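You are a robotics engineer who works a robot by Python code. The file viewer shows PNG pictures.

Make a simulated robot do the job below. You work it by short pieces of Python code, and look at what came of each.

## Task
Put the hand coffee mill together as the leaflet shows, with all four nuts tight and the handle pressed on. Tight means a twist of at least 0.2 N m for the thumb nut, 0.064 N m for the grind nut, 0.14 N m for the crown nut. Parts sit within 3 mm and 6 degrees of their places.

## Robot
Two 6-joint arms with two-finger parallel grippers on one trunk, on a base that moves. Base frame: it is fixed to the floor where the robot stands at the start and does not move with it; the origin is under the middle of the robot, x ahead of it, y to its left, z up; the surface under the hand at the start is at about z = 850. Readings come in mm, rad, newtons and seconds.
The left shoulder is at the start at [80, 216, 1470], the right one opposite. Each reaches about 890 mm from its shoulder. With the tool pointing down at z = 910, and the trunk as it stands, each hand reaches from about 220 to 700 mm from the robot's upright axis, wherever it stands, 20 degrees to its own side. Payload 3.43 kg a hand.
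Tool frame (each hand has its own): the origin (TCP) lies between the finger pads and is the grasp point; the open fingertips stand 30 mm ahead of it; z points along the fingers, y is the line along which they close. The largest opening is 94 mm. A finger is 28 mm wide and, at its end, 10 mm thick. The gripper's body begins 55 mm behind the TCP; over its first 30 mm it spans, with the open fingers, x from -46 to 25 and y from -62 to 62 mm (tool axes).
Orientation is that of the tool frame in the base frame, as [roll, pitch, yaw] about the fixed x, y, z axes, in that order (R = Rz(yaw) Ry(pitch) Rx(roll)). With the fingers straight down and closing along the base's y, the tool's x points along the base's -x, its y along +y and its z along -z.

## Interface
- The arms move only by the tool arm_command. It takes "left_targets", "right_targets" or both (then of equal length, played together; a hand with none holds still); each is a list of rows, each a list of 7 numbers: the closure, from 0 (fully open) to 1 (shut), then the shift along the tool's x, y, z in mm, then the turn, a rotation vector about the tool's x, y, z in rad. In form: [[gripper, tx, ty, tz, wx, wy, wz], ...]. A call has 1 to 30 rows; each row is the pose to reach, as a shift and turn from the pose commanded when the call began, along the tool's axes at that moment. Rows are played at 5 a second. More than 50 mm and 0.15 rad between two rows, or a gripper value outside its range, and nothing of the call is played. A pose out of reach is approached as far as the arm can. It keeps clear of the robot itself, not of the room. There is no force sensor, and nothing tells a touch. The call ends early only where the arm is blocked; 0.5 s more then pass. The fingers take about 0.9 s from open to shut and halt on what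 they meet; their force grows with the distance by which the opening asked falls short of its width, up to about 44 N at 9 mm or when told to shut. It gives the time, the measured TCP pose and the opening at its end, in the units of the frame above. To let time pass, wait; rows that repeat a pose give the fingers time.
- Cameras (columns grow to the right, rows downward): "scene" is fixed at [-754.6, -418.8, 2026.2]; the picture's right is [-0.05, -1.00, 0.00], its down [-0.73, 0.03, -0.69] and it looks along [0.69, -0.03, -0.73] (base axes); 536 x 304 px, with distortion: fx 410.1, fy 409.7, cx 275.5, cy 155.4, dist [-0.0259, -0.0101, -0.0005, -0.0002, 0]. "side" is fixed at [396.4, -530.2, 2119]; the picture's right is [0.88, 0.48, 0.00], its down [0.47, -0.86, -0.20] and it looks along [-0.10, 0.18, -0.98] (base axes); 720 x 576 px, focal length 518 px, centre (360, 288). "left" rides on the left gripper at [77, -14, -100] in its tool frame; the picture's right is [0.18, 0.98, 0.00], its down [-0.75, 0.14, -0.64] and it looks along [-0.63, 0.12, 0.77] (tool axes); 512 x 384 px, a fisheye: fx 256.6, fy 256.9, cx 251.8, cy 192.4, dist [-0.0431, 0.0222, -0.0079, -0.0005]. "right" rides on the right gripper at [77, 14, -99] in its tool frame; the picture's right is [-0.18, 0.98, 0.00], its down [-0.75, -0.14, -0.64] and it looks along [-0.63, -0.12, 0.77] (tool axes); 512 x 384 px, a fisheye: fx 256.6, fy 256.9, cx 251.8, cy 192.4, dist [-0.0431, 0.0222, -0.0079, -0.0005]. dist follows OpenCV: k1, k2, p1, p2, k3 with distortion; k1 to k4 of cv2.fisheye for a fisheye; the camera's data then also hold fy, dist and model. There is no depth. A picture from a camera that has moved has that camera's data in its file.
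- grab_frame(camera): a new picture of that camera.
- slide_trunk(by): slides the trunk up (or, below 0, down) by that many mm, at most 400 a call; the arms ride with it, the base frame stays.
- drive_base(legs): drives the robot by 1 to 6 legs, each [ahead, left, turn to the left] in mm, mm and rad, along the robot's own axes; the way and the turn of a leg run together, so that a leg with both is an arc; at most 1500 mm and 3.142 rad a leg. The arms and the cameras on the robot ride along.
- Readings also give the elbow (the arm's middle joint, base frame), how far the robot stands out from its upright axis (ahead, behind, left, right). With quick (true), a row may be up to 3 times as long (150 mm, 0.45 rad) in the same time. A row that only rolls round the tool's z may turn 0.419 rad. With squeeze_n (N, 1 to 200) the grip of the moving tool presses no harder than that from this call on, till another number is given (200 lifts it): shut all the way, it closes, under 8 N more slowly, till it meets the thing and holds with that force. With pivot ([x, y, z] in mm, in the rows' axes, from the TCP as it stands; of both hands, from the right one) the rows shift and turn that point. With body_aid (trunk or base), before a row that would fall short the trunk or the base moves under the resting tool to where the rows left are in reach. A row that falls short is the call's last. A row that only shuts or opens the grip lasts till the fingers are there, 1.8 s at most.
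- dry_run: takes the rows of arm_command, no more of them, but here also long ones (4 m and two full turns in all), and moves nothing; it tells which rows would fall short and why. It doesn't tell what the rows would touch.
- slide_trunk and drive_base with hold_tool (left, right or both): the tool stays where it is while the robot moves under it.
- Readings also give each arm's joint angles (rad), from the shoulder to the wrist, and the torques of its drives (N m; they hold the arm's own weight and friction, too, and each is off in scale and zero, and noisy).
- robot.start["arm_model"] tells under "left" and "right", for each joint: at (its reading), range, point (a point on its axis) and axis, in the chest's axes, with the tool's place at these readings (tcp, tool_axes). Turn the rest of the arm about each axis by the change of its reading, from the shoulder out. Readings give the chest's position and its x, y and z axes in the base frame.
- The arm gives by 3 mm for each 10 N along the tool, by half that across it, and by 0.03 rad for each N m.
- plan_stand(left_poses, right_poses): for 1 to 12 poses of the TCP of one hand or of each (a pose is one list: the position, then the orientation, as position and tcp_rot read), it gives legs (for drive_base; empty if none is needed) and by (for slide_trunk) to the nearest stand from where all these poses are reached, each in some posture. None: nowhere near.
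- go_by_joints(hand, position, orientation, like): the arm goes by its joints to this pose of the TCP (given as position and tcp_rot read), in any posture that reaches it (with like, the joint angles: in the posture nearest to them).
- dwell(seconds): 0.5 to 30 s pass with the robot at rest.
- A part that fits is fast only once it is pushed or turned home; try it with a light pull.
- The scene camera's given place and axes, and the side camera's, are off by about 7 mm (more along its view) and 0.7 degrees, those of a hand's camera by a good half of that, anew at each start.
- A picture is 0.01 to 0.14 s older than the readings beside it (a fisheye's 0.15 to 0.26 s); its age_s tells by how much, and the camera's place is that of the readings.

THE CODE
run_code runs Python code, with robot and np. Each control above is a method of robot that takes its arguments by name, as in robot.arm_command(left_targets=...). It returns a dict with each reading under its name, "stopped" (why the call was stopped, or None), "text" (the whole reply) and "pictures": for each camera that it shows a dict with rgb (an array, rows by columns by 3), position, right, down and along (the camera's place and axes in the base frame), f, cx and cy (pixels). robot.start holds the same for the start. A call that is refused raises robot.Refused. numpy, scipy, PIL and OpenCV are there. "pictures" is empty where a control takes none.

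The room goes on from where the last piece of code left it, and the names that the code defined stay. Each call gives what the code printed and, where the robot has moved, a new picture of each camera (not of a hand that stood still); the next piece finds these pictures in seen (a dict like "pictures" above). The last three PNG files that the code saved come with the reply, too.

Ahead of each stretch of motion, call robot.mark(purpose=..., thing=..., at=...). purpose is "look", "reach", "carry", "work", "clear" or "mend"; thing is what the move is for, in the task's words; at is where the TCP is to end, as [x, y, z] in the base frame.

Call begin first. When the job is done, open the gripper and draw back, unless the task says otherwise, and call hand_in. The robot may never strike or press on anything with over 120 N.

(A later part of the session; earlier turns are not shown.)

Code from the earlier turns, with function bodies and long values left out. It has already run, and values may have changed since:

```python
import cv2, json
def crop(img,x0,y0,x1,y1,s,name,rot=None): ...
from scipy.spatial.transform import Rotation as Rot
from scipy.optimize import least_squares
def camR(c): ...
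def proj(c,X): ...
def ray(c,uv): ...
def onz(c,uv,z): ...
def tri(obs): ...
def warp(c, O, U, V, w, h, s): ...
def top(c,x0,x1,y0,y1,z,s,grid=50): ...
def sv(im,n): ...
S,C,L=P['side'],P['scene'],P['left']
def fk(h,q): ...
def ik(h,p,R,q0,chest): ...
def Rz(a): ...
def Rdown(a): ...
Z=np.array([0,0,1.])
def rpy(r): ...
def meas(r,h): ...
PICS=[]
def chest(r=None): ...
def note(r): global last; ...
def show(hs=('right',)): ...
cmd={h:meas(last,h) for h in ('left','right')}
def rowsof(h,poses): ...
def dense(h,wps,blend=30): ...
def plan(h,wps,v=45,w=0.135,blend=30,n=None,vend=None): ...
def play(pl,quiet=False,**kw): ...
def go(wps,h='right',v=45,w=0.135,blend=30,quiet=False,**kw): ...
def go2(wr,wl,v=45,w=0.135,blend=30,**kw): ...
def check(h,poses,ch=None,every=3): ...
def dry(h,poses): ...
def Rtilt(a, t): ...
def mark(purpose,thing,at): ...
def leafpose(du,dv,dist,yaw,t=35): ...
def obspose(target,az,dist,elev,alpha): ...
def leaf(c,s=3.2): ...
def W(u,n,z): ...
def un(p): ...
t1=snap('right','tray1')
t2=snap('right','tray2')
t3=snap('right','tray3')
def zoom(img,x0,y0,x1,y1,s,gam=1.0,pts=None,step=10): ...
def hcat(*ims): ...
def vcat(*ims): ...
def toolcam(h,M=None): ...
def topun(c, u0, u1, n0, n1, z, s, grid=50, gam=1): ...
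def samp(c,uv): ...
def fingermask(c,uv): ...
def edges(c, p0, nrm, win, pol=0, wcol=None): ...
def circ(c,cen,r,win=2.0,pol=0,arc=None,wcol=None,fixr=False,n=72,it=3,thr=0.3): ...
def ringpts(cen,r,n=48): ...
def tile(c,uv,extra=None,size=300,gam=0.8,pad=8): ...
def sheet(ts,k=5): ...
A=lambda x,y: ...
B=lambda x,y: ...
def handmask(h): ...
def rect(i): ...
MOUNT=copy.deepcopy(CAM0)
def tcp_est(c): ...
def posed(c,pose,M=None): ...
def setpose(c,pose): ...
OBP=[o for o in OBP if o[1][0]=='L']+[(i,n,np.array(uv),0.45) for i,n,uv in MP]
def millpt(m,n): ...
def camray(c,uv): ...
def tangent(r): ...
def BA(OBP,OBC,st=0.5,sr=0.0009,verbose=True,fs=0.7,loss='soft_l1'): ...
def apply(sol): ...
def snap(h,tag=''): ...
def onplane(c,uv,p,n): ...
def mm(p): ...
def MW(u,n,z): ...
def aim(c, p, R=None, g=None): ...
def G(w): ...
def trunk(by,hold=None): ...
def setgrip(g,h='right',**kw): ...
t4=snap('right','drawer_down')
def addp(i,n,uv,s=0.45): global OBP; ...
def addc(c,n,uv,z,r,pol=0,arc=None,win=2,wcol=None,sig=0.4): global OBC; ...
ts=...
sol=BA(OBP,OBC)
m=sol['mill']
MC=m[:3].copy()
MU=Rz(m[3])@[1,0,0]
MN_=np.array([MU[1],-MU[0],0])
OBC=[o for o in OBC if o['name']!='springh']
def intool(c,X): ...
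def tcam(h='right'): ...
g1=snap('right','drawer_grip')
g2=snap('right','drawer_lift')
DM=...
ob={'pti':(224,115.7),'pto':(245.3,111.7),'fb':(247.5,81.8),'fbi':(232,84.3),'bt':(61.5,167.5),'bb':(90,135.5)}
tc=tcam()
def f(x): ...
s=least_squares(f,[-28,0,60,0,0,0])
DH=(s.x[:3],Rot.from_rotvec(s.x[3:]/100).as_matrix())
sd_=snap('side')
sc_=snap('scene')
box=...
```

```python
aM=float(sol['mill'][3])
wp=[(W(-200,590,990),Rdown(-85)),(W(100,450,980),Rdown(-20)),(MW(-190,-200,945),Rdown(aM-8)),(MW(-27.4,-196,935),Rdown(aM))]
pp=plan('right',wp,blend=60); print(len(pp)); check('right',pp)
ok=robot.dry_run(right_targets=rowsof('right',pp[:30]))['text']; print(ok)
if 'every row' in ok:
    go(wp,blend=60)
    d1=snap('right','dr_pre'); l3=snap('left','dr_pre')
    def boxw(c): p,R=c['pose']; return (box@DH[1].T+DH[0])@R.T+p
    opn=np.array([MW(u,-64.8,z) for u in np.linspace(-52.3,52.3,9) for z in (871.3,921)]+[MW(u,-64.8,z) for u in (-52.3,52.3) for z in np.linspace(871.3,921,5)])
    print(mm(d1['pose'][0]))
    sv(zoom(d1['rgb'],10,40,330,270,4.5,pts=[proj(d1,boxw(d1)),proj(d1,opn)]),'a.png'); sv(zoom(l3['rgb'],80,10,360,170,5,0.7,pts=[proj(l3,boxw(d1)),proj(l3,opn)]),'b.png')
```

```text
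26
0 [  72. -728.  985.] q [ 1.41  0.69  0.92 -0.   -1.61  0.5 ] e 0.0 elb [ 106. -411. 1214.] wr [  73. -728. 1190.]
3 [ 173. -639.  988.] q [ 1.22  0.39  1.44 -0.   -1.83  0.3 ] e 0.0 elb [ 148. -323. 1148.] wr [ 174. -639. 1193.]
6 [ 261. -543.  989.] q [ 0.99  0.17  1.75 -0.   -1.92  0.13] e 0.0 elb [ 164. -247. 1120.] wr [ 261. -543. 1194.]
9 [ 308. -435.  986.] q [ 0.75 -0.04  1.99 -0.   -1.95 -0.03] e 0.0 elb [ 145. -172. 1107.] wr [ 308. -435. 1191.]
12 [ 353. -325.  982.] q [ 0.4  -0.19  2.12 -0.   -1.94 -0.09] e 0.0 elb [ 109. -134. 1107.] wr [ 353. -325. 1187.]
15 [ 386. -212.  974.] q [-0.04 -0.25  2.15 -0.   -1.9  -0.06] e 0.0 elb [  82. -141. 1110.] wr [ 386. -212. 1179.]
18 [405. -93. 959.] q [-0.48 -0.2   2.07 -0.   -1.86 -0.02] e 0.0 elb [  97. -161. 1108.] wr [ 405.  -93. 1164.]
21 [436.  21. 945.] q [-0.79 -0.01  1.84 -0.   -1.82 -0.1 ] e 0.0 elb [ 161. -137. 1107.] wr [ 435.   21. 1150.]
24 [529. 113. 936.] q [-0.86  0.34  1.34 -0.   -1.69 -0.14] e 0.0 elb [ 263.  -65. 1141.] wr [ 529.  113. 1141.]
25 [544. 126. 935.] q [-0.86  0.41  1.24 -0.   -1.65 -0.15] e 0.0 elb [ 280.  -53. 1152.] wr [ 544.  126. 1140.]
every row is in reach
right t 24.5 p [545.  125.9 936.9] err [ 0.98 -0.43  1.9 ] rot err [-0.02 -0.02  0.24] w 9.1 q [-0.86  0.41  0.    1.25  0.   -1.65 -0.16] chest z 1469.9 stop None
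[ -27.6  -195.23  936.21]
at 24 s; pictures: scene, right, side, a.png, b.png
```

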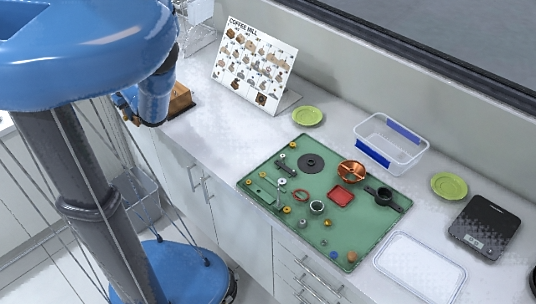

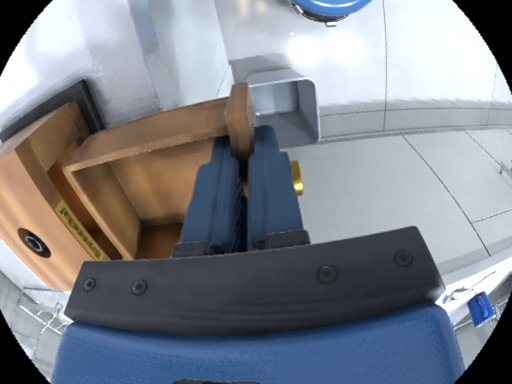

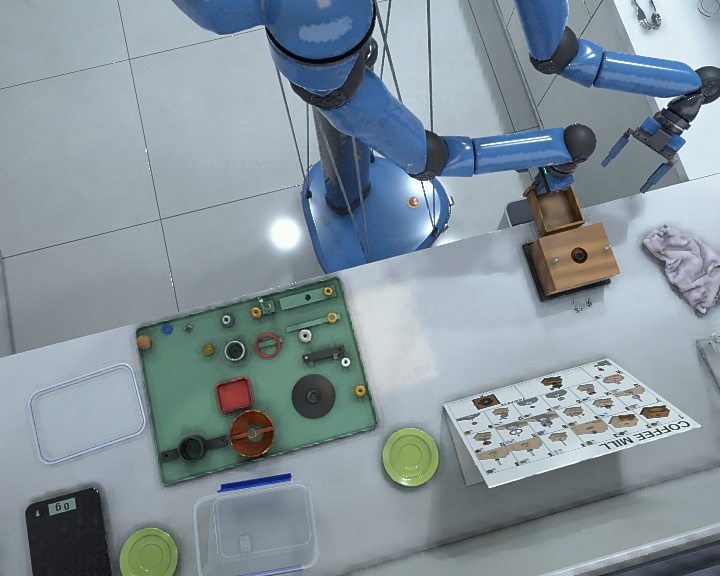

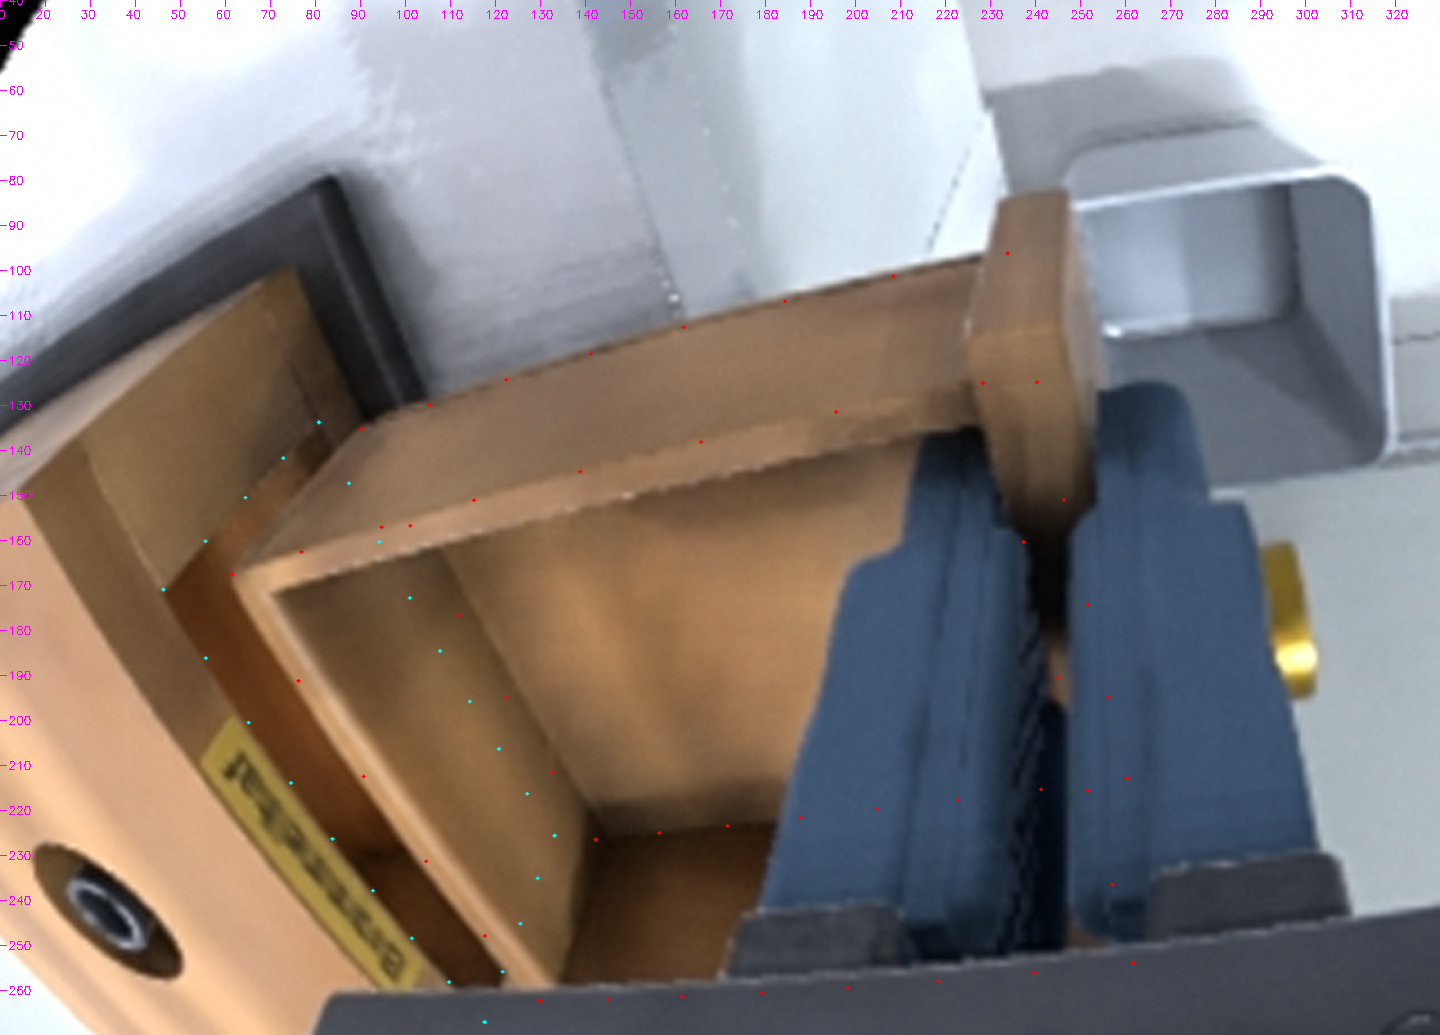

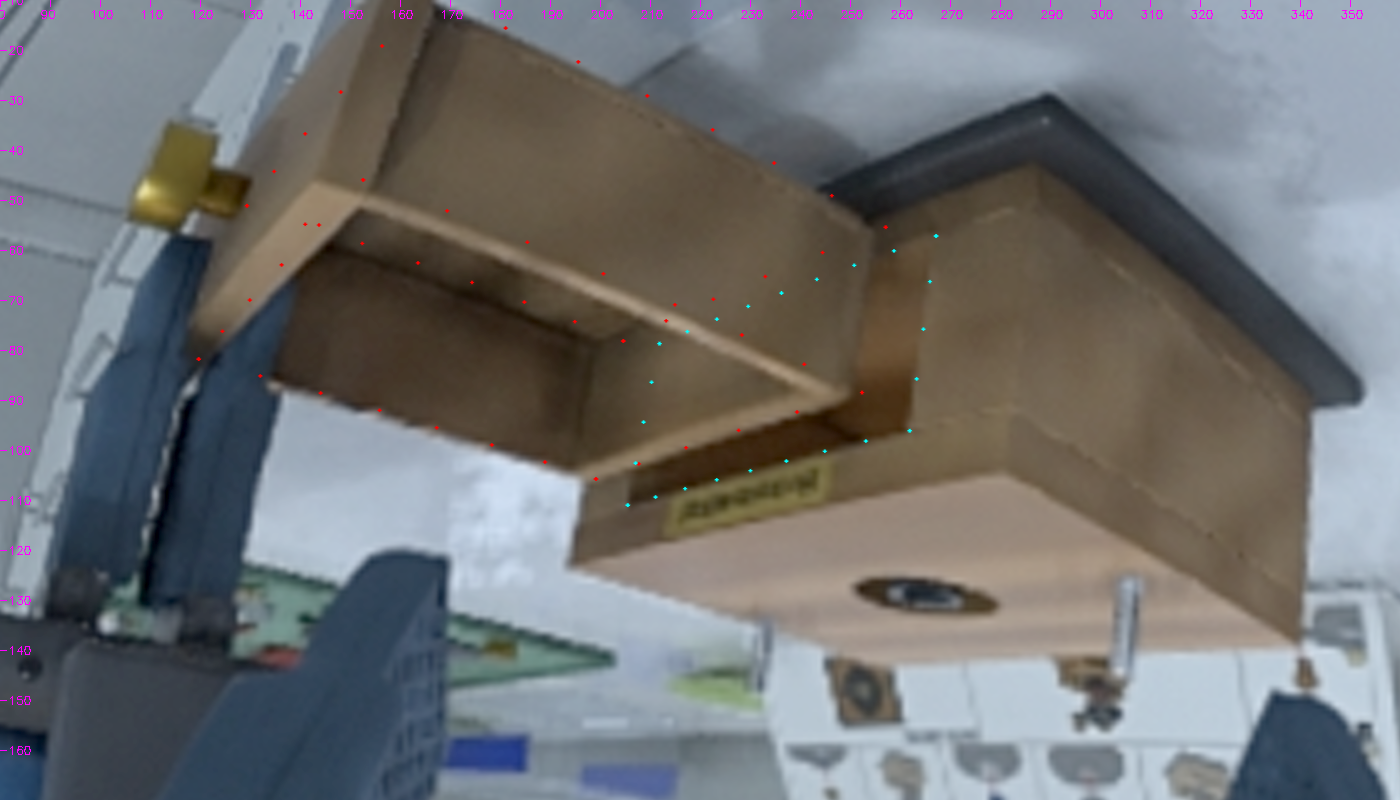

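```python
sv(hcat(zoom(d1['rgb'],5,85,105,190,8,0.8),zoom(l3['rgb'],185,70,275,130,9,0.6)),'a.png')
i,j=d1['id'],l3['id']
addp(i,'m--',(13.3,149),.7); addp(i,'o_tl',(47,172),.7); addp(i,'dbt',(61.5,167.5)); addp(i,'dpo',(245.3,111.7))
addp(j,'m--',(193.7,123.2)); addp(j,'m+-',(281,104.3)); addp(j,'m++',(340.3,138.5)); addp(j,'o_tl',(205.5,110.8)); addp(j,'o_tr',(262,95.3)); addp(j,'dbt',(195.5,105)); addp(j,'dpo',(117,79),.7); addp(j,'s+',(304.2,144.5))
ts=[addc(d1,'mhole',MC,19.6,1,wcol=[1,.3,0],win=3),addc(l3,'mhole',MC,19.6,1,wcol=[1,.3,0],win=3,sig=1.0)]
def rerun(verbose=False):
    global sol,MC,MU,MN_
    sol=BA(OBP,OBC,verbose=verbose); apply(sol); m=sol['mill']; MC=m[:3].copy(); MU=Rz(m[3])@[1,0,0]; MN_=np.array([MU[1],-MU[0],0])
rerun()
for n in ('dbt','dpo','o_tl','o_tr','o_bl','o_br'): print(n,mm(sol['P'][n]))
print('far back corner',mm(onz(l3,(249.5,89.5),sol['P']['dbt'][2])),'tcp',mm(d1['pose'][0]))
for c in (d1,l3): print(c['pose'][0]-tcp_est(c)[0])
```

```text
21 mhole [513.55 472.08 934.86] 4.72 0.19 40
22 mhole [10474.92 26228.74   934.86] 27612.94 0.17 5
cost 5018.373126874056 788
right [-15.25  -4.19  25.99] [-1.08  2.09 -0.88] sd [0.6  0.42 2.25] [0.13 0.12 0.14]
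left [-15.01   1.29  16.79] [ 0.02  3.41 -0.57] sd [1.22 0.51 2.28] [0.15 0.37 0.12]
finger [12.39 -3.08  8.93] [0.32 0.48 2.83]
mill [697.15   0.39 922.21  43.34  76.07  62.16  63.1   20.23] [0.43 0.55 2.05 0.19 0.45 0.39 0.44 0.6 ]
dbt [-42.11 -72.79 895.22]
dpo [ -39.83 -193.99  873.59]
o_tl [-45.57 -65.97 904.17]
o_tr [  94.7  -105.65  922.06]
o_bl [-76.39 -48.54 846.14]
o_br [ 47.6  -61.79 859.56]
far back corner [ 71.75 -99.2  895.22] tcp [ -26.04 -194.4   936.73]
[ 0.39 -1.71  0.52]
[ -0.42 -40.64 -11.19]
at 24 s; pictures: a.png
```

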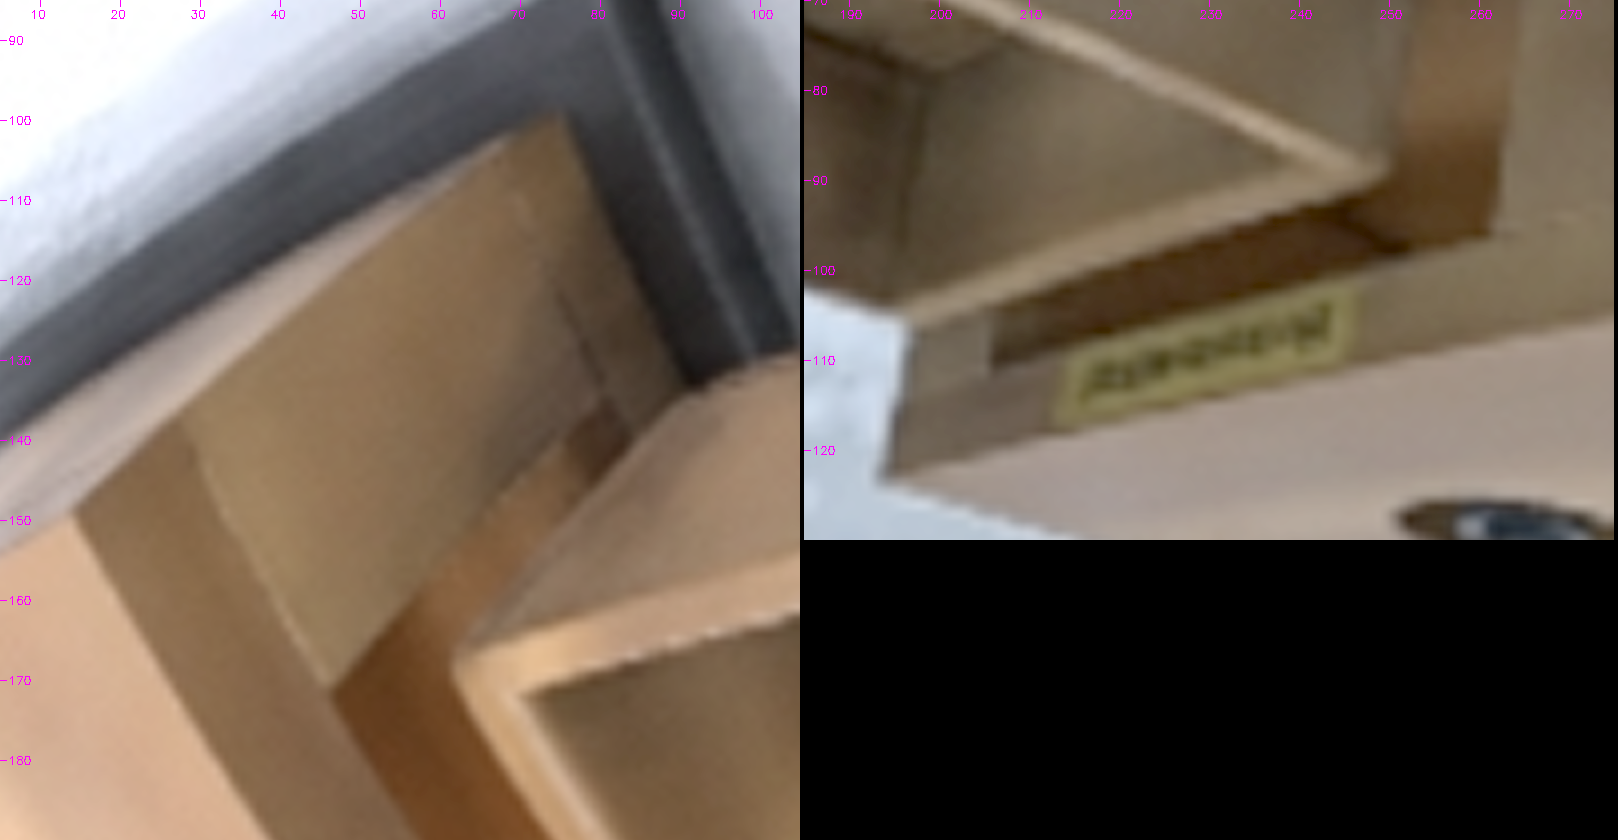

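```python
OBC=[o for o in OBC if not(o['name']=='mhole' and o['id'] in (i,j))]
rerun(); rerun()
ts=[addc(d1,'mhole',MC,0,19.6,1,wcol=[1,.3,0],win=3)]
rerun()
for n in ('dbt','dpo','o_tl','o_tr','o_bl','o_br'): print(n,mm(sol['P'][n]))
print('far back corner',mm(onz(l3,(250,89.3),sol['P']['dbt'][2])),'tcp',mm(d1['pose'][0]))
for c in (d1,l3): print(c['pose'][0]-tcp_est(c)[0])
```

```text
cost 154.45884124446314 760
right [-6.47 -0.27  9.59] [-0.25 -0.26 -0.36] sd [0.38 0.32 0.6 ] [0.08 0.09 0.09]
left [ 1.19 -1.46  2.08] [-0.83 -0.75 -0.16] sd [0.44 0.38 0.65] [0.07 0.08 0.07]
finger [13.72  0.83 -0.19] [0.19 0.24 0.48]
mill [697.86   1.79 934.85  43.09  79.71  64.53  66.07  24.04] [0.31 0.43 0.45 0.13 0.26 0.25 0.27 0.31]
cost 154.4589885335385 760
right [-6.47 -0.27  9.59] [-0.25 -0.26 -0.36] sd [0.38 0.32 0.6 ] [0.08 0.09 0.09]
left [ 1.19 -1.46  2.08] [-0.83 -0.75 -0.16] sd [0.44 0.38 0.65] [0.07 0.08 0.07]
finger [13.72  0.83 -0.19] [0.19 0.24 0.48]
mill [697.86   1.79 934.85  43.09  79.71  64.53  66.07  24.04] [0.31 0.43 0.45 0.13 0.26 0.25 0.27 0.31]
21 mhole [515.51 470.69 934.85] 19.61 0.17 72
cost 156.0952639025973 774
right [-6.41 -0.18  9.6 ] [-0.23 -0.27 -0.32] sd [0.36 0.29 0.59] [0.07 0.08 0.09]
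left [ 1.3  -1.47  1.93] [-0.84 -0.75 -0.17] sd [0.42 0.38 0.63] [0.06 0.07 0.07]
finger [13.74  0.86 -0.18] [0.19 0.24 0.48]
mill [697.86   2.   934.88  43.14  79.84  64.49  66.12  24.05] [0.31 0.39 0.45 0.12 0.24 0.24 0.27 0.31]
dbt [-51.4  -81.58 920.16]
dpo [ -54.17 -198.16  914.98]
o_tl [-51.93 -65.3  921.  ]
o_tr [ 53.91 -66.5  921.39]
o_bl [-52.03 -65.22 871.63]
o_br [ 52.31 -65.66 871.33]
far back corner [ 51.83 -82.01 920.16] tcp [ -27.65 -194.81  935.78]
[ 0.07 -0.38 -0.43]
[-0.14  0.21  0.28]
at 24 s; pictures: none, as the robot has not moved
```

```python
OBP=[o for o in OBP if o[1]!='dpo']
rerun()
print(mm(sol['P']['dbt']))
obL={'bt':(195.6,104.8),'btf':(250,89.3),'bbf':(254.3,56),'ptof':(143,46),'ptif':(152.5,48.5)}
obR={'pti':(224,115.7),'pto':(245.3,111.7),'fb':(247.5,81.8),'fbi':(232,84.3),'bt':(61.5,167.5),'bb':(90,135.5)}
def dm(x):
    hw,dp,hb,pw,ph=x
    return {'pti':(pw,-5,-ph),'pto':(pw,5,-ph),'fb':(pw,5,0),'fbi':(pw,-5,0),'bt':(hw,-dp,-hb),'bb':(hw,-dp,0),'btf':(-hw,-dp,-hb),'bbf':(-hw,-dp,0),'ptof':(-pw,5,-ph),'ptif':(-pw,-5,-ph)}
def f(x):
    R=Rot.from_rotvec(x[3:6]/100).as_matrix(); D=dm(x[6:11]); p,Rt=d1['pose']
    w=lambda ks: (np.array([D[k] for k in ks])@R.T+x[:3])@Rt.T+p
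    return np.r_[(proj(d1,w(obR))-np.array(list(obR.values()))).ravel()/.5,(proj(l3,w(obL)+x[11:])-np.array(list(obL.values()))).ravel()/.5,x[1]/0.5,(x[2]-60)/1,x[3:6]/1,x[11:]/.7]
s=least_squares(f,[-28,0,60,0,0,0,50,117,42,58,47,0,0,0]); x=s.x; print(x,s.fun)
R=Rot.from_rotvec(x[3:6]/100).as_matrix(); D=dm(x[6:11]); p,Rt=d1['pose']
for k in D: print(k,mm((R@D[k]+x[:3])@Rt.T+p))
sv(zoom(l3['rgb'],100,0,280,120,8,0.6,pts=[proj(l3,np.array([(R@D[k]+x[:3])@Rt.T+p for k in D])+x[11:])]),'a.png')
```

```text
cost 147.8747785393734 770
right [-6.39 -0.11  9.6 ] [-0.23 -0.27 -0.32] sd [0.36 0.29 0.58] [0.07 0.08 0.08]
left [ 1.2  -1.4   2.22] [-0.84 -0.76 -0.17] sd [0.42 0.37 0.62] [0.06 0.07 0.07]
finger [13.73  0.84 -0.14] [0.19 0.24 0.48]
mill [697.95   2.   934.83  43.15  79.82  64.43  66.09  24.03] [0.31 0.39 0.45 0.12 0.24 0.24 0.27 0.31]
[-51.34 -81.41 919.81]
[-27.58  -0.33  58.74  -0.08   0.26   0.77  50.07 115.65  41.34  58.22  47.74  -1.08   0.27  -0.17] [-1.32 -0.23  2.58 -0.36  0.48 -0.04 -1.93  0.88 -0.02 -0.17  0.78 -0.69  2.1   1.57 -0.93 -0.91  0.64 -0.3  -1.77 -1.38  1.69  1.63 -0.65 -1.26 -0.08  0.26
  0.77 -1.54  0.38 -0.24]
pti [ -58.29 -190.2   925.06]
pto [ -58.23 -200.2   925.06]
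fb [ -58.35 -200.22  877.32]
fbi [ -58.4  -190.22  877.32]
bt [-50.74 -79.51 918.59]
bb [-50.84 -79.53 877.26]
btf [ 49.4  -78.98 918.35]
bbf [ 49.3  -78.99 877.02]
ptof [  58.2  -199.58  924.78]
ptif [  58.15 -189.58  924.78]
at 24 s; pictures: a.png
```

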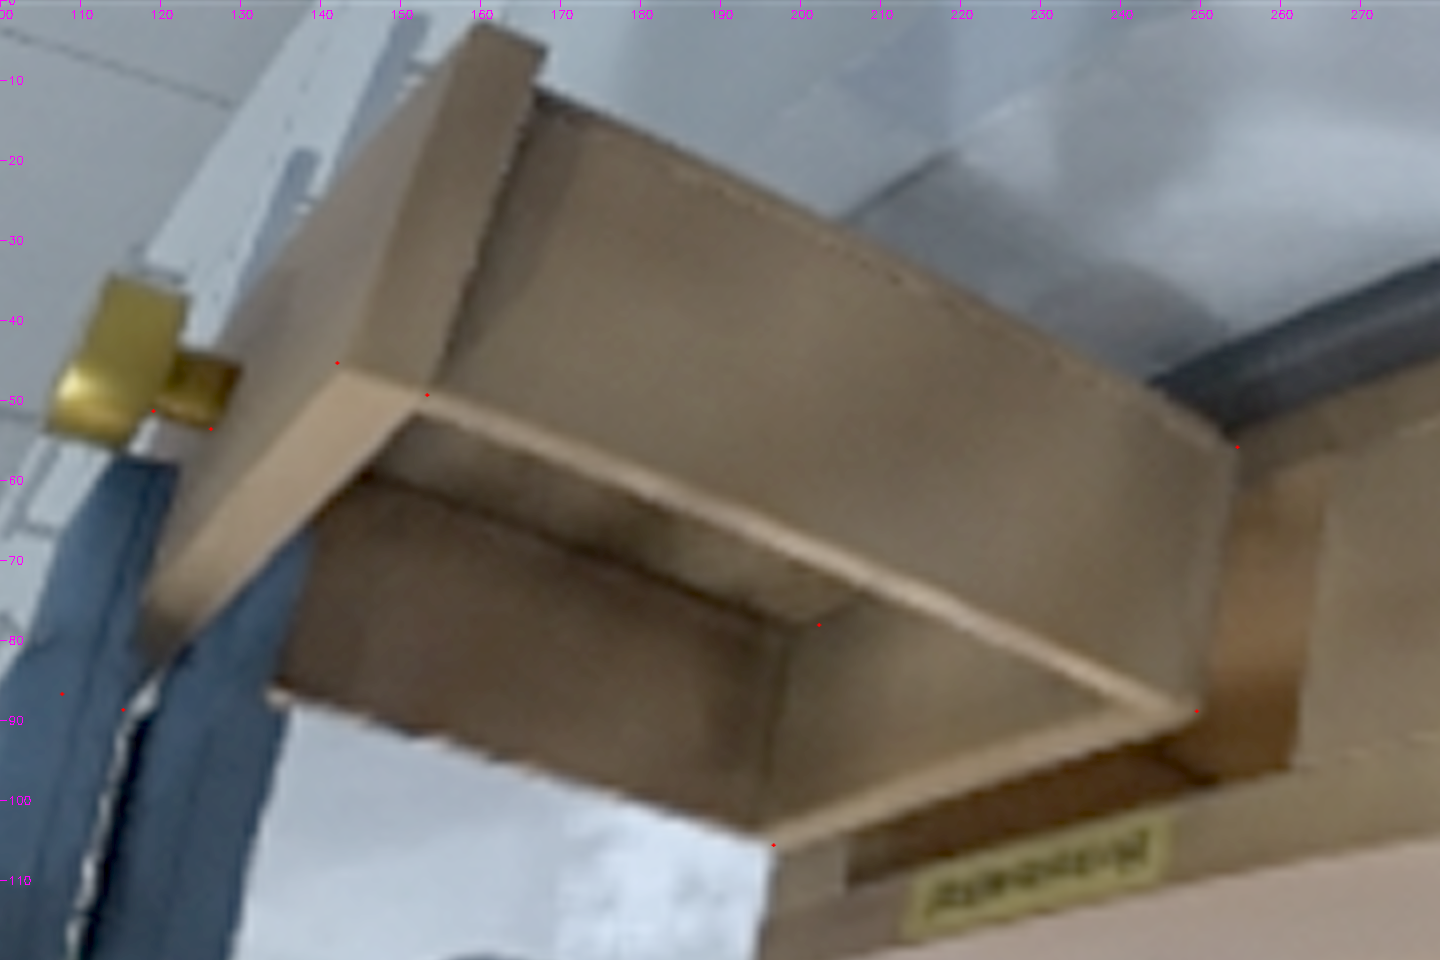

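```python
mark('work','drawer',MW(-26.5,-100,933))
pc=cmd['right'][0]
go([(pc+MU*1.2-Z*2.2+MN_*8,),(pc+MU*1.2-Z*2.2+MN_*30,)],v=8,blend=3)
d2=snap('right','dr_in1'); l4=snap('left','dr_in1'); print(mm(d2['pose'][0]))
sv(hcat(zoom(d2['rgb'],20,60,260,260,3.2),zoom(l4['rgb'],130,10,360,160,3.4,0.7)),'a.png')
print(np.abs(l4['rgb'][90:150,275:345].astype(int)-l3['rgb'][90:150,275:345]).mean())
```

```text
right t 25.8 p [565.1 103.6 933.3] err [-0.31 -1.66  0.5 ] rot err [-0.02 -0.02  0.13] w 9.1 q [-0.8   0.42  0.    1.21  0.   -1.64 -0.22] chest z 1469.9 stop None
[ -27.63 -165.08  933.12]
3.9335714285714287
at 26 s; pictures: scene, right, side, a.png
```

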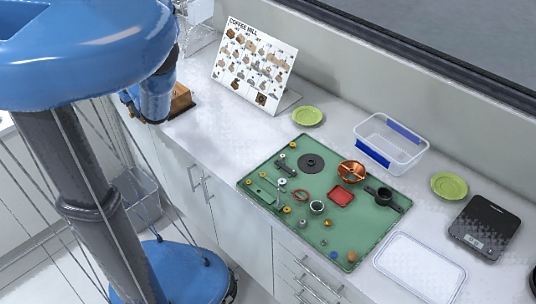

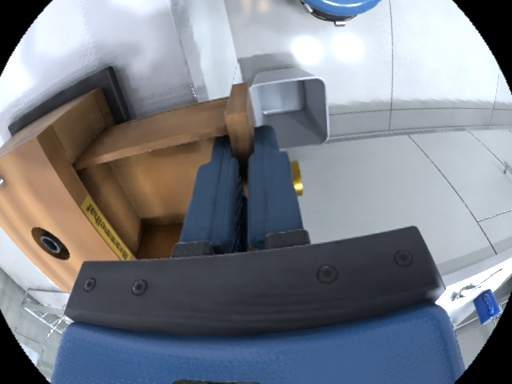

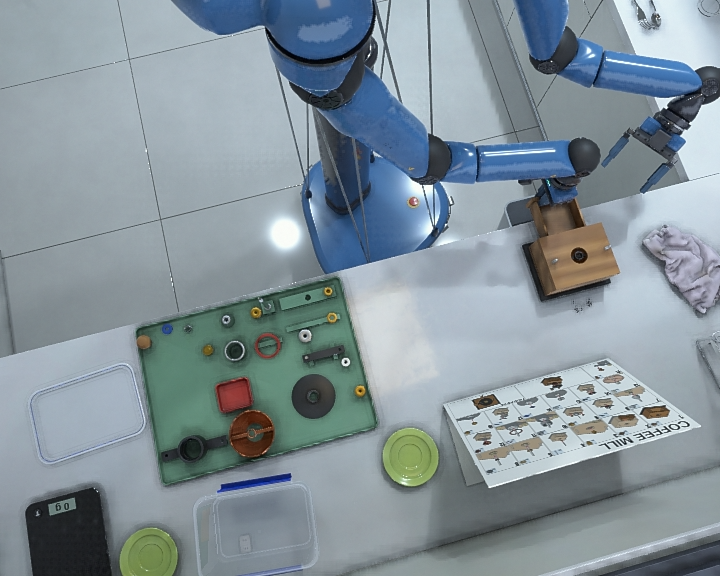

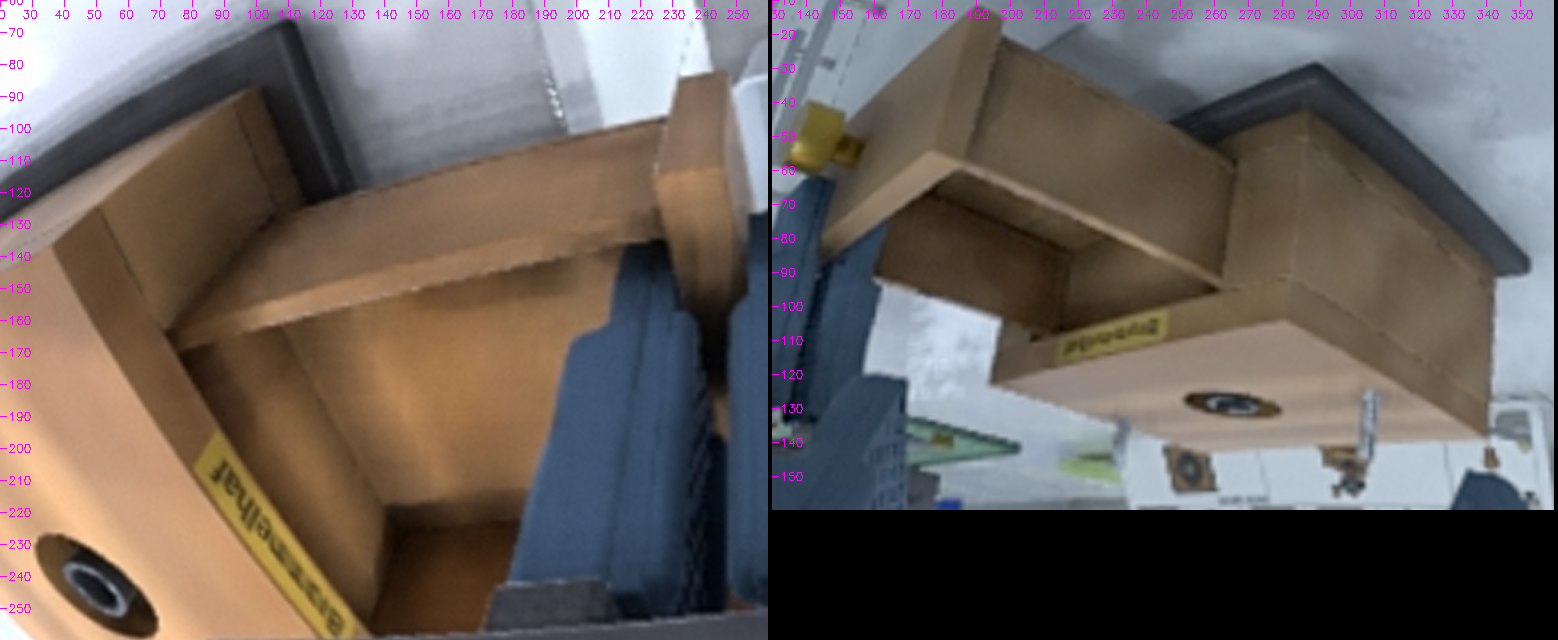

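```python
pc=cmd['right'][0]
go([(pc+MN_*64+MU*0.5-Z*1.0,)],v=14)
d3=snap('right','dr_in2'); print(mm(d3['pose'][0]))
setgrip(G(18))
d4=snap('right','dr_rel'); l5=snap('left','dr_rel')
sv(hcat(zoom(d4['rgb'],60,40,330,260,3),zoom(l5['rgb'],130,10,360,160,3.4,0.7)),'a.png')
print('knob face',[intool(d4,onz(d4,uv,893.5)) for uv in [(298,160.5),(302,195)]])
```

```text
right t 27.5 p [608.3  57.8 931.6] err [-1.25 -1.11 -0.2 ] rot err [-0.02 -0.02  0.13] w 9.1 q [-0.68  0.48  0.    1.11  0.   -1.59 -0.34] chest z 1469.9 stop None
[ -27.65 -101.38  931.26]
right t 28.2 p [608.8  57.7 931.1] err [-0.75 -1.21 -0.7 ] rot err [-0.02 -0.02  0.01] w 18.1 q [-0.68  0.49  0.    1.1  -0.   -1.59 -0.34] chest z 1470.0 stop None
knob face [array([-15.96,  27.  ,  37.3 ]), array([-43.74,  27.8 ,  37.3 ])]
at 28 s; pictures: scene, right, side, a.png
```

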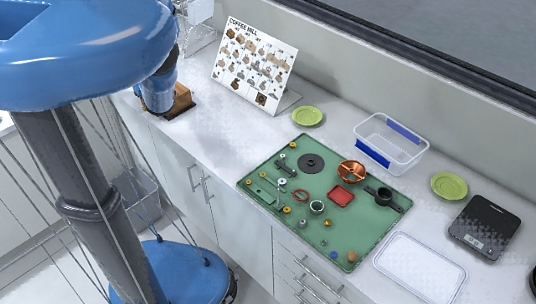

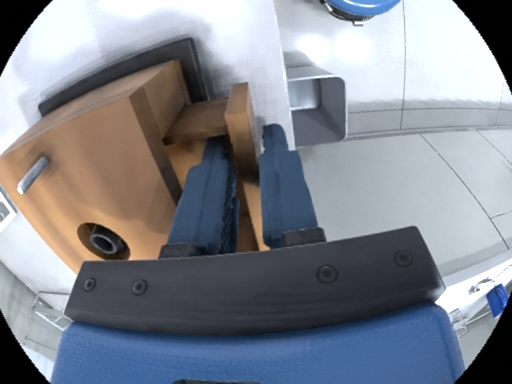

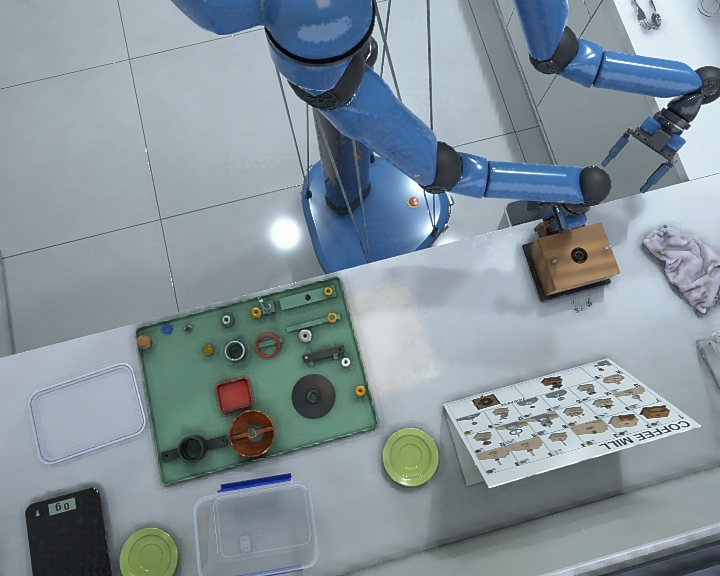

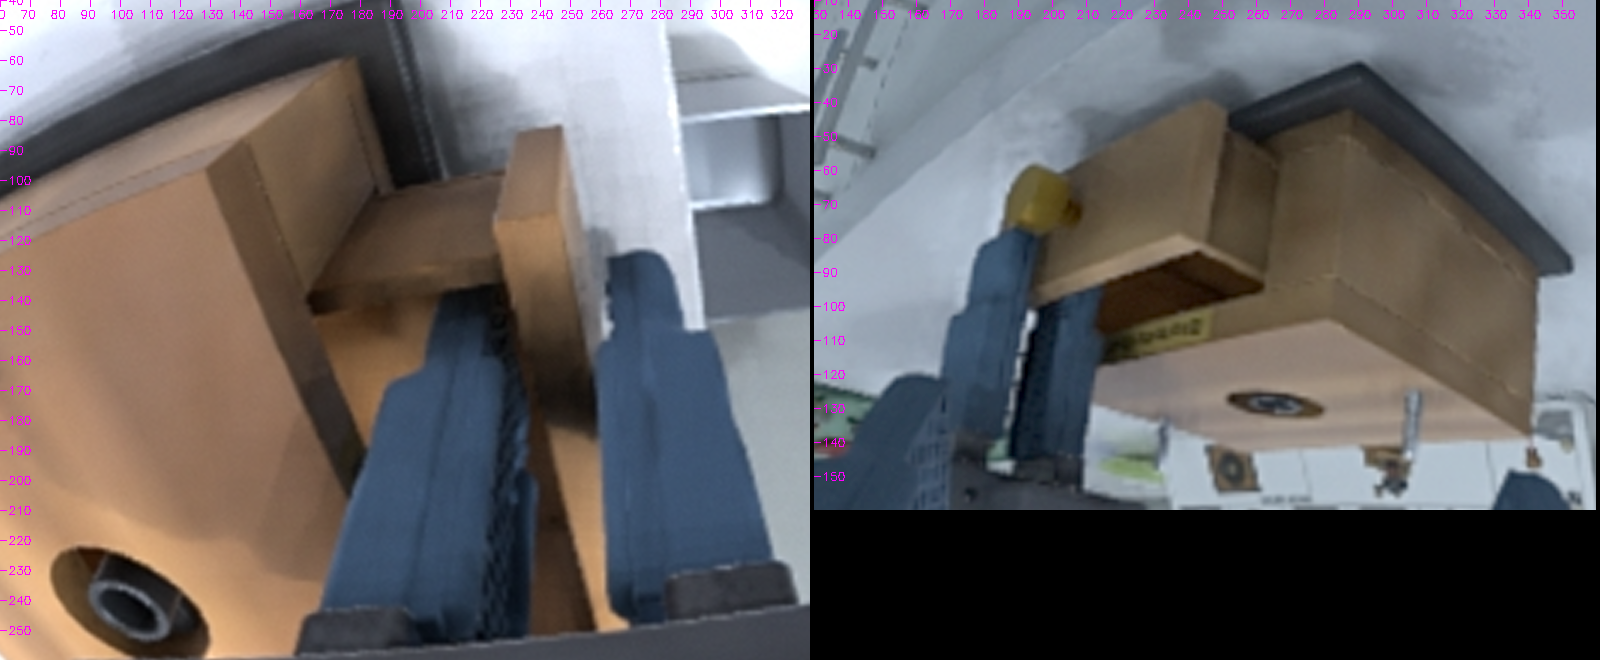

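```python
A_=lambda u,n,z: aim(d4,MW(u,n,z))[0]
mark('work','drawer',MW(0,-116,922))
go([(A_(-27.6,-101.3,960),),(A_(-5,-156,958),),(A_(0,-156,922),),(A_(0,-135,922),)],v=22,blend=6)
go([(A_(0,-116.5,922),)],v=6)
d5=snap('right','dr_push'); l6=snap('left','dr_push'); print(mm(d5['pose'][0]))
sv(hcat(zoom(d5['rgb'],60,40,330,260,3),zoom(l6['rgb'],130,10,360,160,3.4,0.7)),'a.png')
```

```text
right t 30.3 p [606.3 101.3 922.3] err [ 0.09 -1.18 -0.69] rot err [-0.02 -0.02  0.01] w 18.1 q [-0.76  0.56  0.    0.96  0.   -1.52 -0.26] chest z 1469.9 stop None
right t 31.4 p [618.5  87.8 923.7] err [-0.36 -1.18  0.71] rot err [-0.02 -0.02  0.01] w 18.1 q [-0.73  0.57  0.    0.93  0.   -1.51 -0.29] chest z 1469.9 stop None
[   0.48 -116.27  923.28]
at 31 s; pictures: scene, right, side, a.png
```

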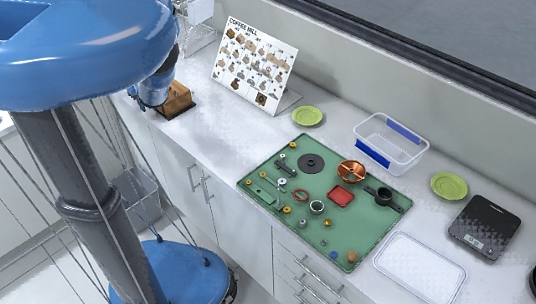

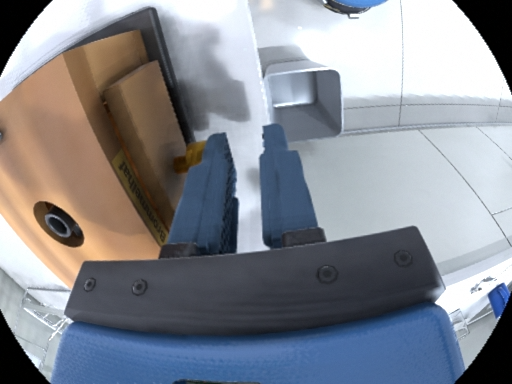

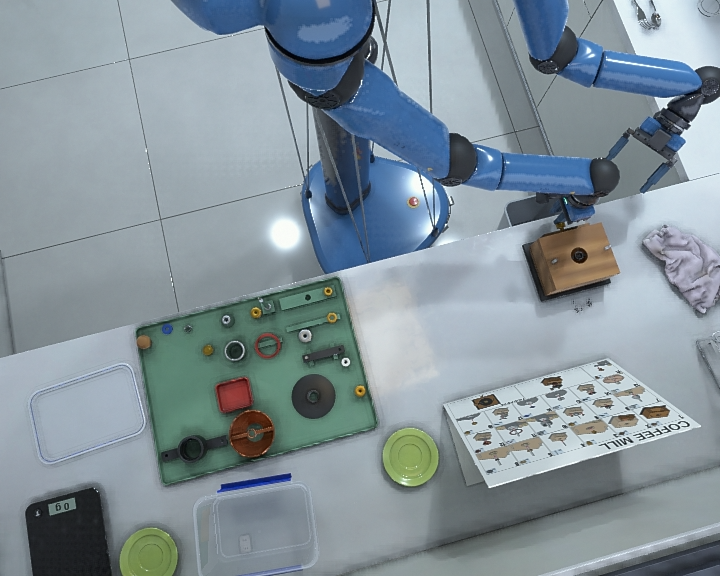

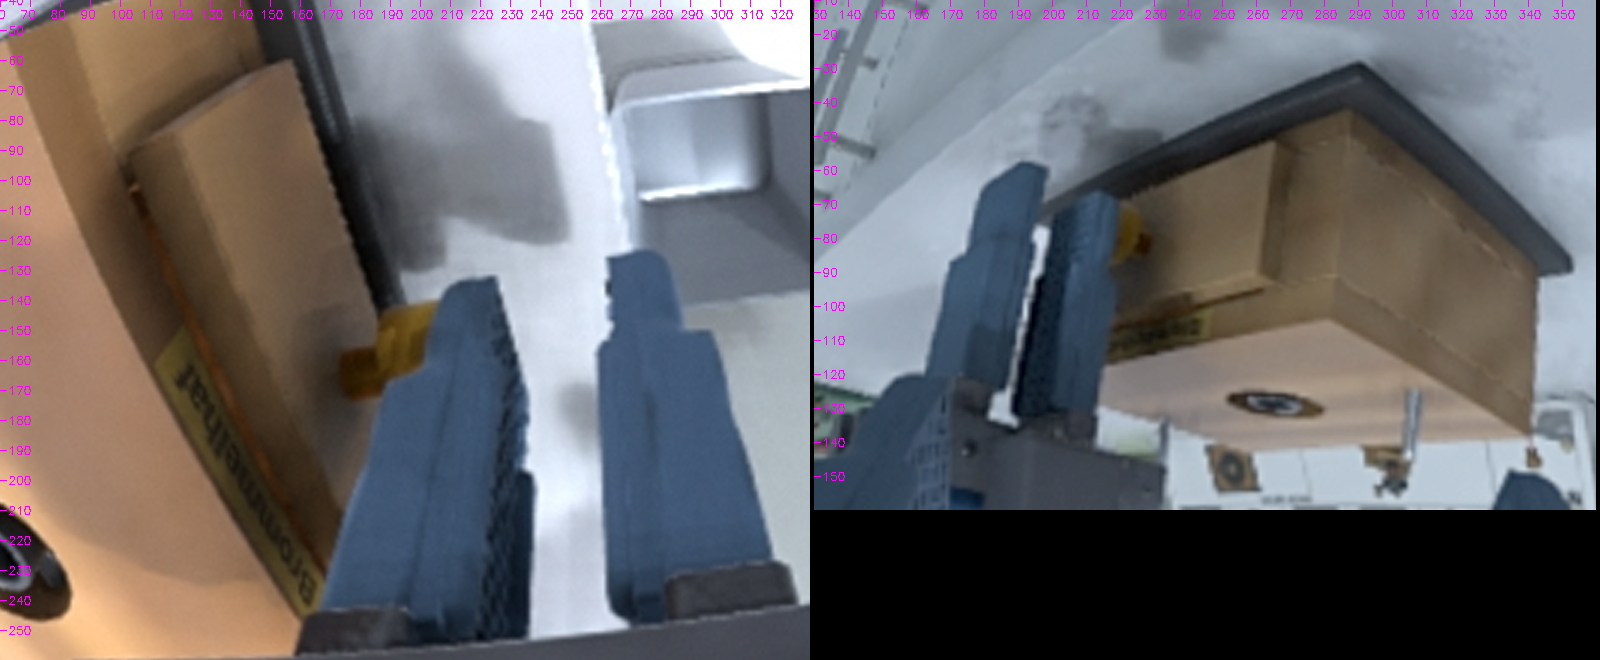

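```python
def topm(c,u0,u1,n0,n1,z,s,grid=10,gam=1):
    im=warp(c,MW(u1,n1,z),-MU,-MN_,u1-u0,n1-n0,s); im=(255*(im/255.)**gam).astype(np.uint8).copy()
    for u in np.arange(np.ceil(u0/grid)*grid,u1+.01,grid):
        for n in np.arange(np.ceil(n0/grid)*grid,n1+.01,grid):
            cv2.drawMarker(im,(int(round((u1-u)*s)),int(round((n1-n)*s))),(255,0,255),cv2.MARKER_CROSS,5,1)
        cv2.putText(im,str(int(u)),(int((u1-u)*s)-14,12),0,0.4,(255,0,255),1)
    for n in np.arange(np.ceil(n0/grid)*grid,n1+.01,grid):
        cv2.putText(im,str(int(n)),(0,int((n1-n)*s)+4),0,0.4,(255,0,255),1)
    return im
sv(vcat(topm(d5,-90,60,-100,-40,919,9,gam=.6),zoom(d5['rgb'],85,45,185,125,9,.6)),'a.png')
print(mm(onplane(d5,np.array([(103,88.5),(112,84.5),(143,66),(157,60.5)]),MW(-58,0,0),MU)))
```

```text
[[-58.   -62.17 913.87]
 [-58.   -66.97 913.1 ]
 [-58.   -69.89 882.02]
 [-58.   -76.97 877.92]]
at 31 s; pictures: a.png
```

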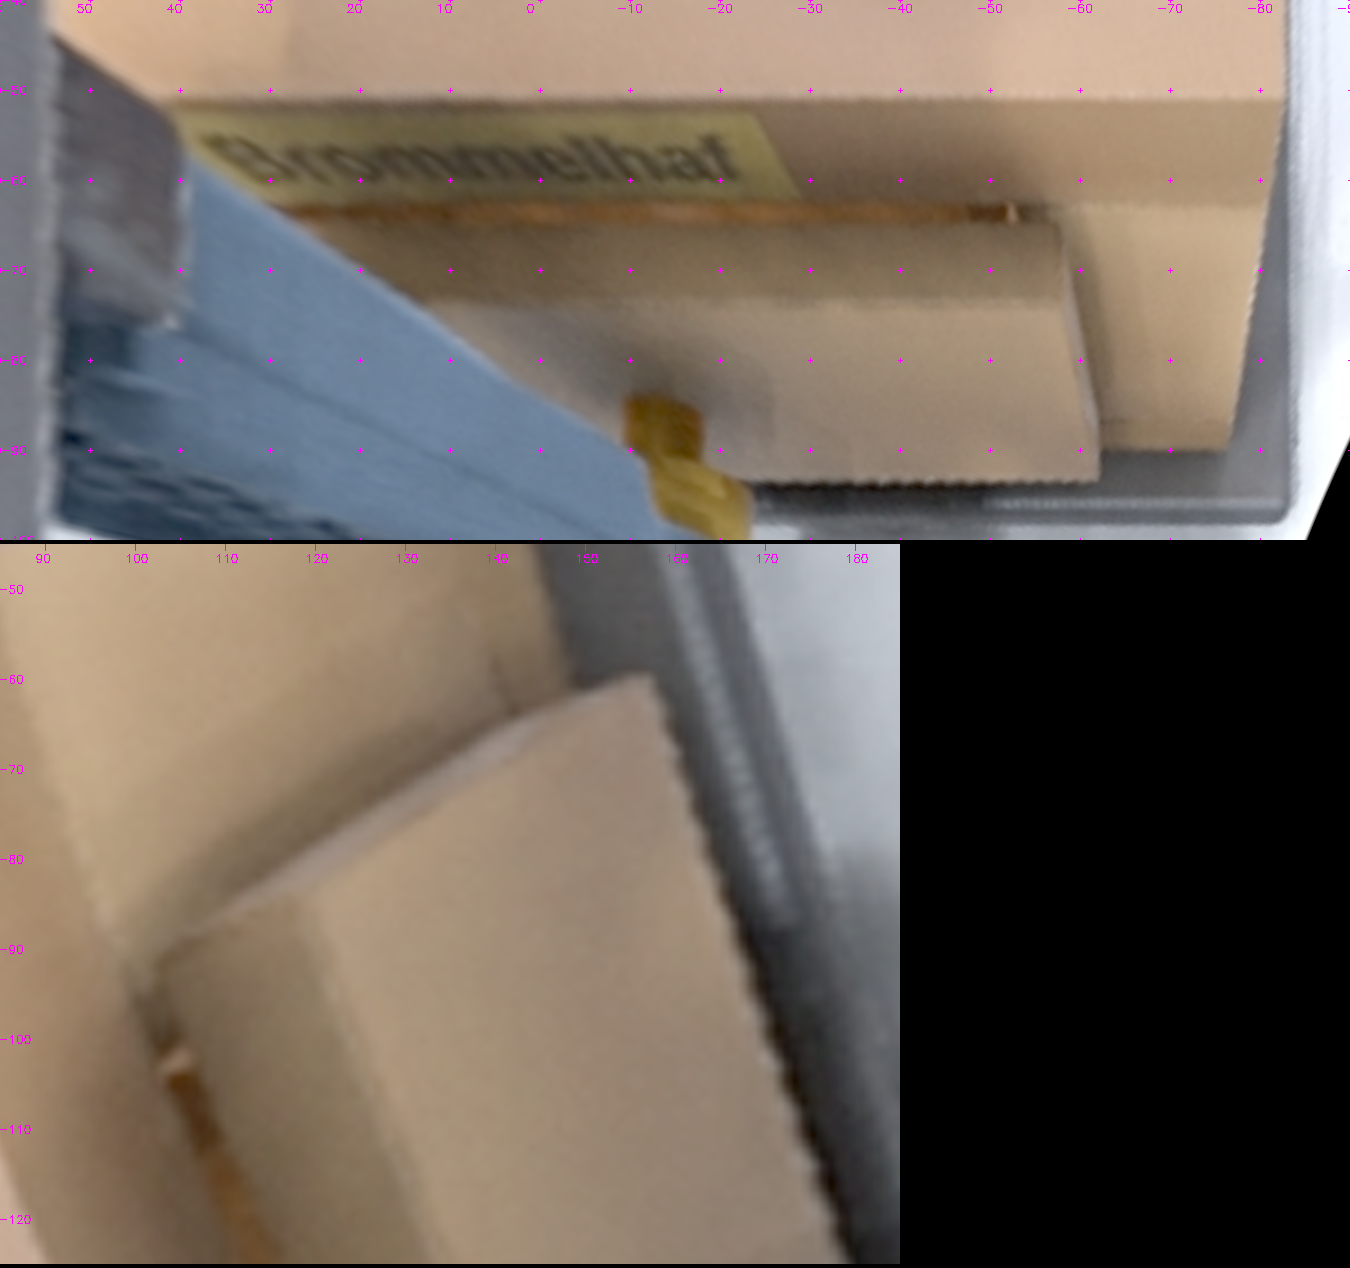

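```python
sv(hcat(zoom(t1['rgb'],75,30,200,200,5),zoom(t2['rgb'],40,0,215,125,4.5)),'a.png')
o=circ(t1,onz(t1,(98.5,61),874),10,2,0,wcol=[-1,0,1]); print(un(o['c']),o['r'],o['rms'])
o=circ(t1,onz(t1,(98,61),874),4.5,2,1); print(un(o['c']),o['r'],o['rms'])
o=circ(t1,onz(t1,(105.3,111.3),864),7,2,1); print(un(o['c']),o['r'],o['rms'])
o=circ(t1,onz(t1,(171,69),862),12,2,0,wcol=[-1,0,1]); print(un(o['c']),o['r'],o['rms'])
o=circ(t1,onz(t1,(171,69),862),6,2,0,wcol=[1,0,-1]); print(un(o['c']),o['r'],o['rms'])
for c in PICS:
    if c['cam']=='right':
        p,R,_=fk('right',c['q']); cp,cR=c['chest']; pe=tcp_est(c)[0]
        if c['id']>=4: cp,cR=PICS[4]['chest'][0]*[1,1,0]+Z*cp[2],PICS[4]['chest'][1]
        print(c['id'],c['tag'],'fk-est',cp+cR@p-pe,'ba-est',c['pose'][0]-pe,'cmd-est',c['cmd'][0]-pe,'chest',c['chest'][0])
```

```text
[-82.54 398.38 874.  ] 9.900461414057206 0.08684818493013201
[-82.47 398.03 874.  ] 4.94660903202163 0.10498469695555594
[-133.62  399.18  864.  ] 7.314541949928874 0.05681069377797798
[-89.55 461.12 862.  ] 11.94657140717089 0.05621266372046861
[-89.43 461.2  862.  ] 5.652640803800613 0.03737796446781483
0 start fk-est [0.36 1.07 0.26] ba-est [0.28 0.63 0.18] cmd-est [ 0.53  1.4  -0.06] chest [   0.9    0.5 1469.2]
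4 stand fk-est [ 0.79 -0.39 -0.3 ] ba-est [ 0.3  -0.49 -0.5 ] cmd-est [-0.05  0.83 -0.28] chest [ 114.5   76.3 1468.9]
8 leaf0 fk-est [ 2.24  0.5  -0.97] ba-est [ 0.39  0.42 -0.  ] cmd-est [ 3.22  0.21 -2.26] chest [ 112.3   75.5 1468.9]
10 leaf1 fk-est [ 1.85  0.55 -0.58] ba-est [-0.24 -0.12 -0.11] cmd-est [ 1.05  0.5  -1.43] chest [ 112.8   75.9 1468.9]
11 leaf2 fk-est [1.63 0.64 0.06] ba-est [ 0.23  0.41 -0.25] cmd-est [ 0.97  0.05 -1.5 ] chest [ 112.7   75.9 1468.9]
12 tray1 fk-est [ 0.25 -0.42  0.72] ba-est [-0.41 -0.09  0.34] cmd-est [0.9  0.46 0.37] chest [ 112.5   76.1 1469.5]
13 tray2 fk-est [-0.17  0.46  0.02] ba-est [-0.24 -0.03 -0.4 ] cmd-est [ 1.44  0.58 -0.45] chest [ 112.4   75.7 1469.5]
14 tray3 fk-est [0.54 0.68 1.01] ba-est [-0.18  0.54  0.24] cmd-est [ 0.27  1.66 -0.27] chest [ 112.2   75.9 1469.5]
15 drawer_down fk-est [ 0.33 -0.02  0.97] ba-est [ 0.24 -0.5   0.09] cmd-est [ 0.    1.95 -0.56] chest [ 113.7   76.2 1399.1]
17 drawer_grip fk-est [0.44 0.67 0.54] ba-est [0. 0. 0.] cmd-est [-0.52  1.02  0.39] chest [ 113.9   76.5 1399.1]
18 drawer_lift fk-est [0.77 0.3  1.6 ] ba-est [0. 0. 0.] cmd-est [0.1  1.36 1.15] chest [ 113.    75.8 1470.2]
21 dr_pre fk-est [ 1.03  0.8  -0.61] ba-est [-0.19 -0.2  -0.3 ] cmd-est [-0.38  0.7  -1.21] chest [ 113.7   76.7 1469.9]
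23 dr_in1 fk-est [ 0.69  0.77 -0.22] ba-est [0. 0. 0.] cmd-est [ 0.52  1.71 -0.32] chest [ 113.7   76.5 1469.9]
25 dr_in2 fk-est [ 1.35  0.53 -0.36] ba-est [0. 0. 0.] cmd-est [1.1  1.86 0.54] chest [ 113.6   76.4 1469.9]
26 dr_rel fk-est [ 1.5   0.5  -0.04] ba-est [0. 0. 0.] cmd-est [0.59 1.98 0.99] chest [ 113.6   76.5 1470. ]
28 dr_push fk-est [1.46 1.14 0.12] ba-est [0. 0. 0.] cmd-est [ 0.08  1.83 -0.29] chest [ 113.4   76.6 1469.9]
at 31 s; pictures: a.png
```

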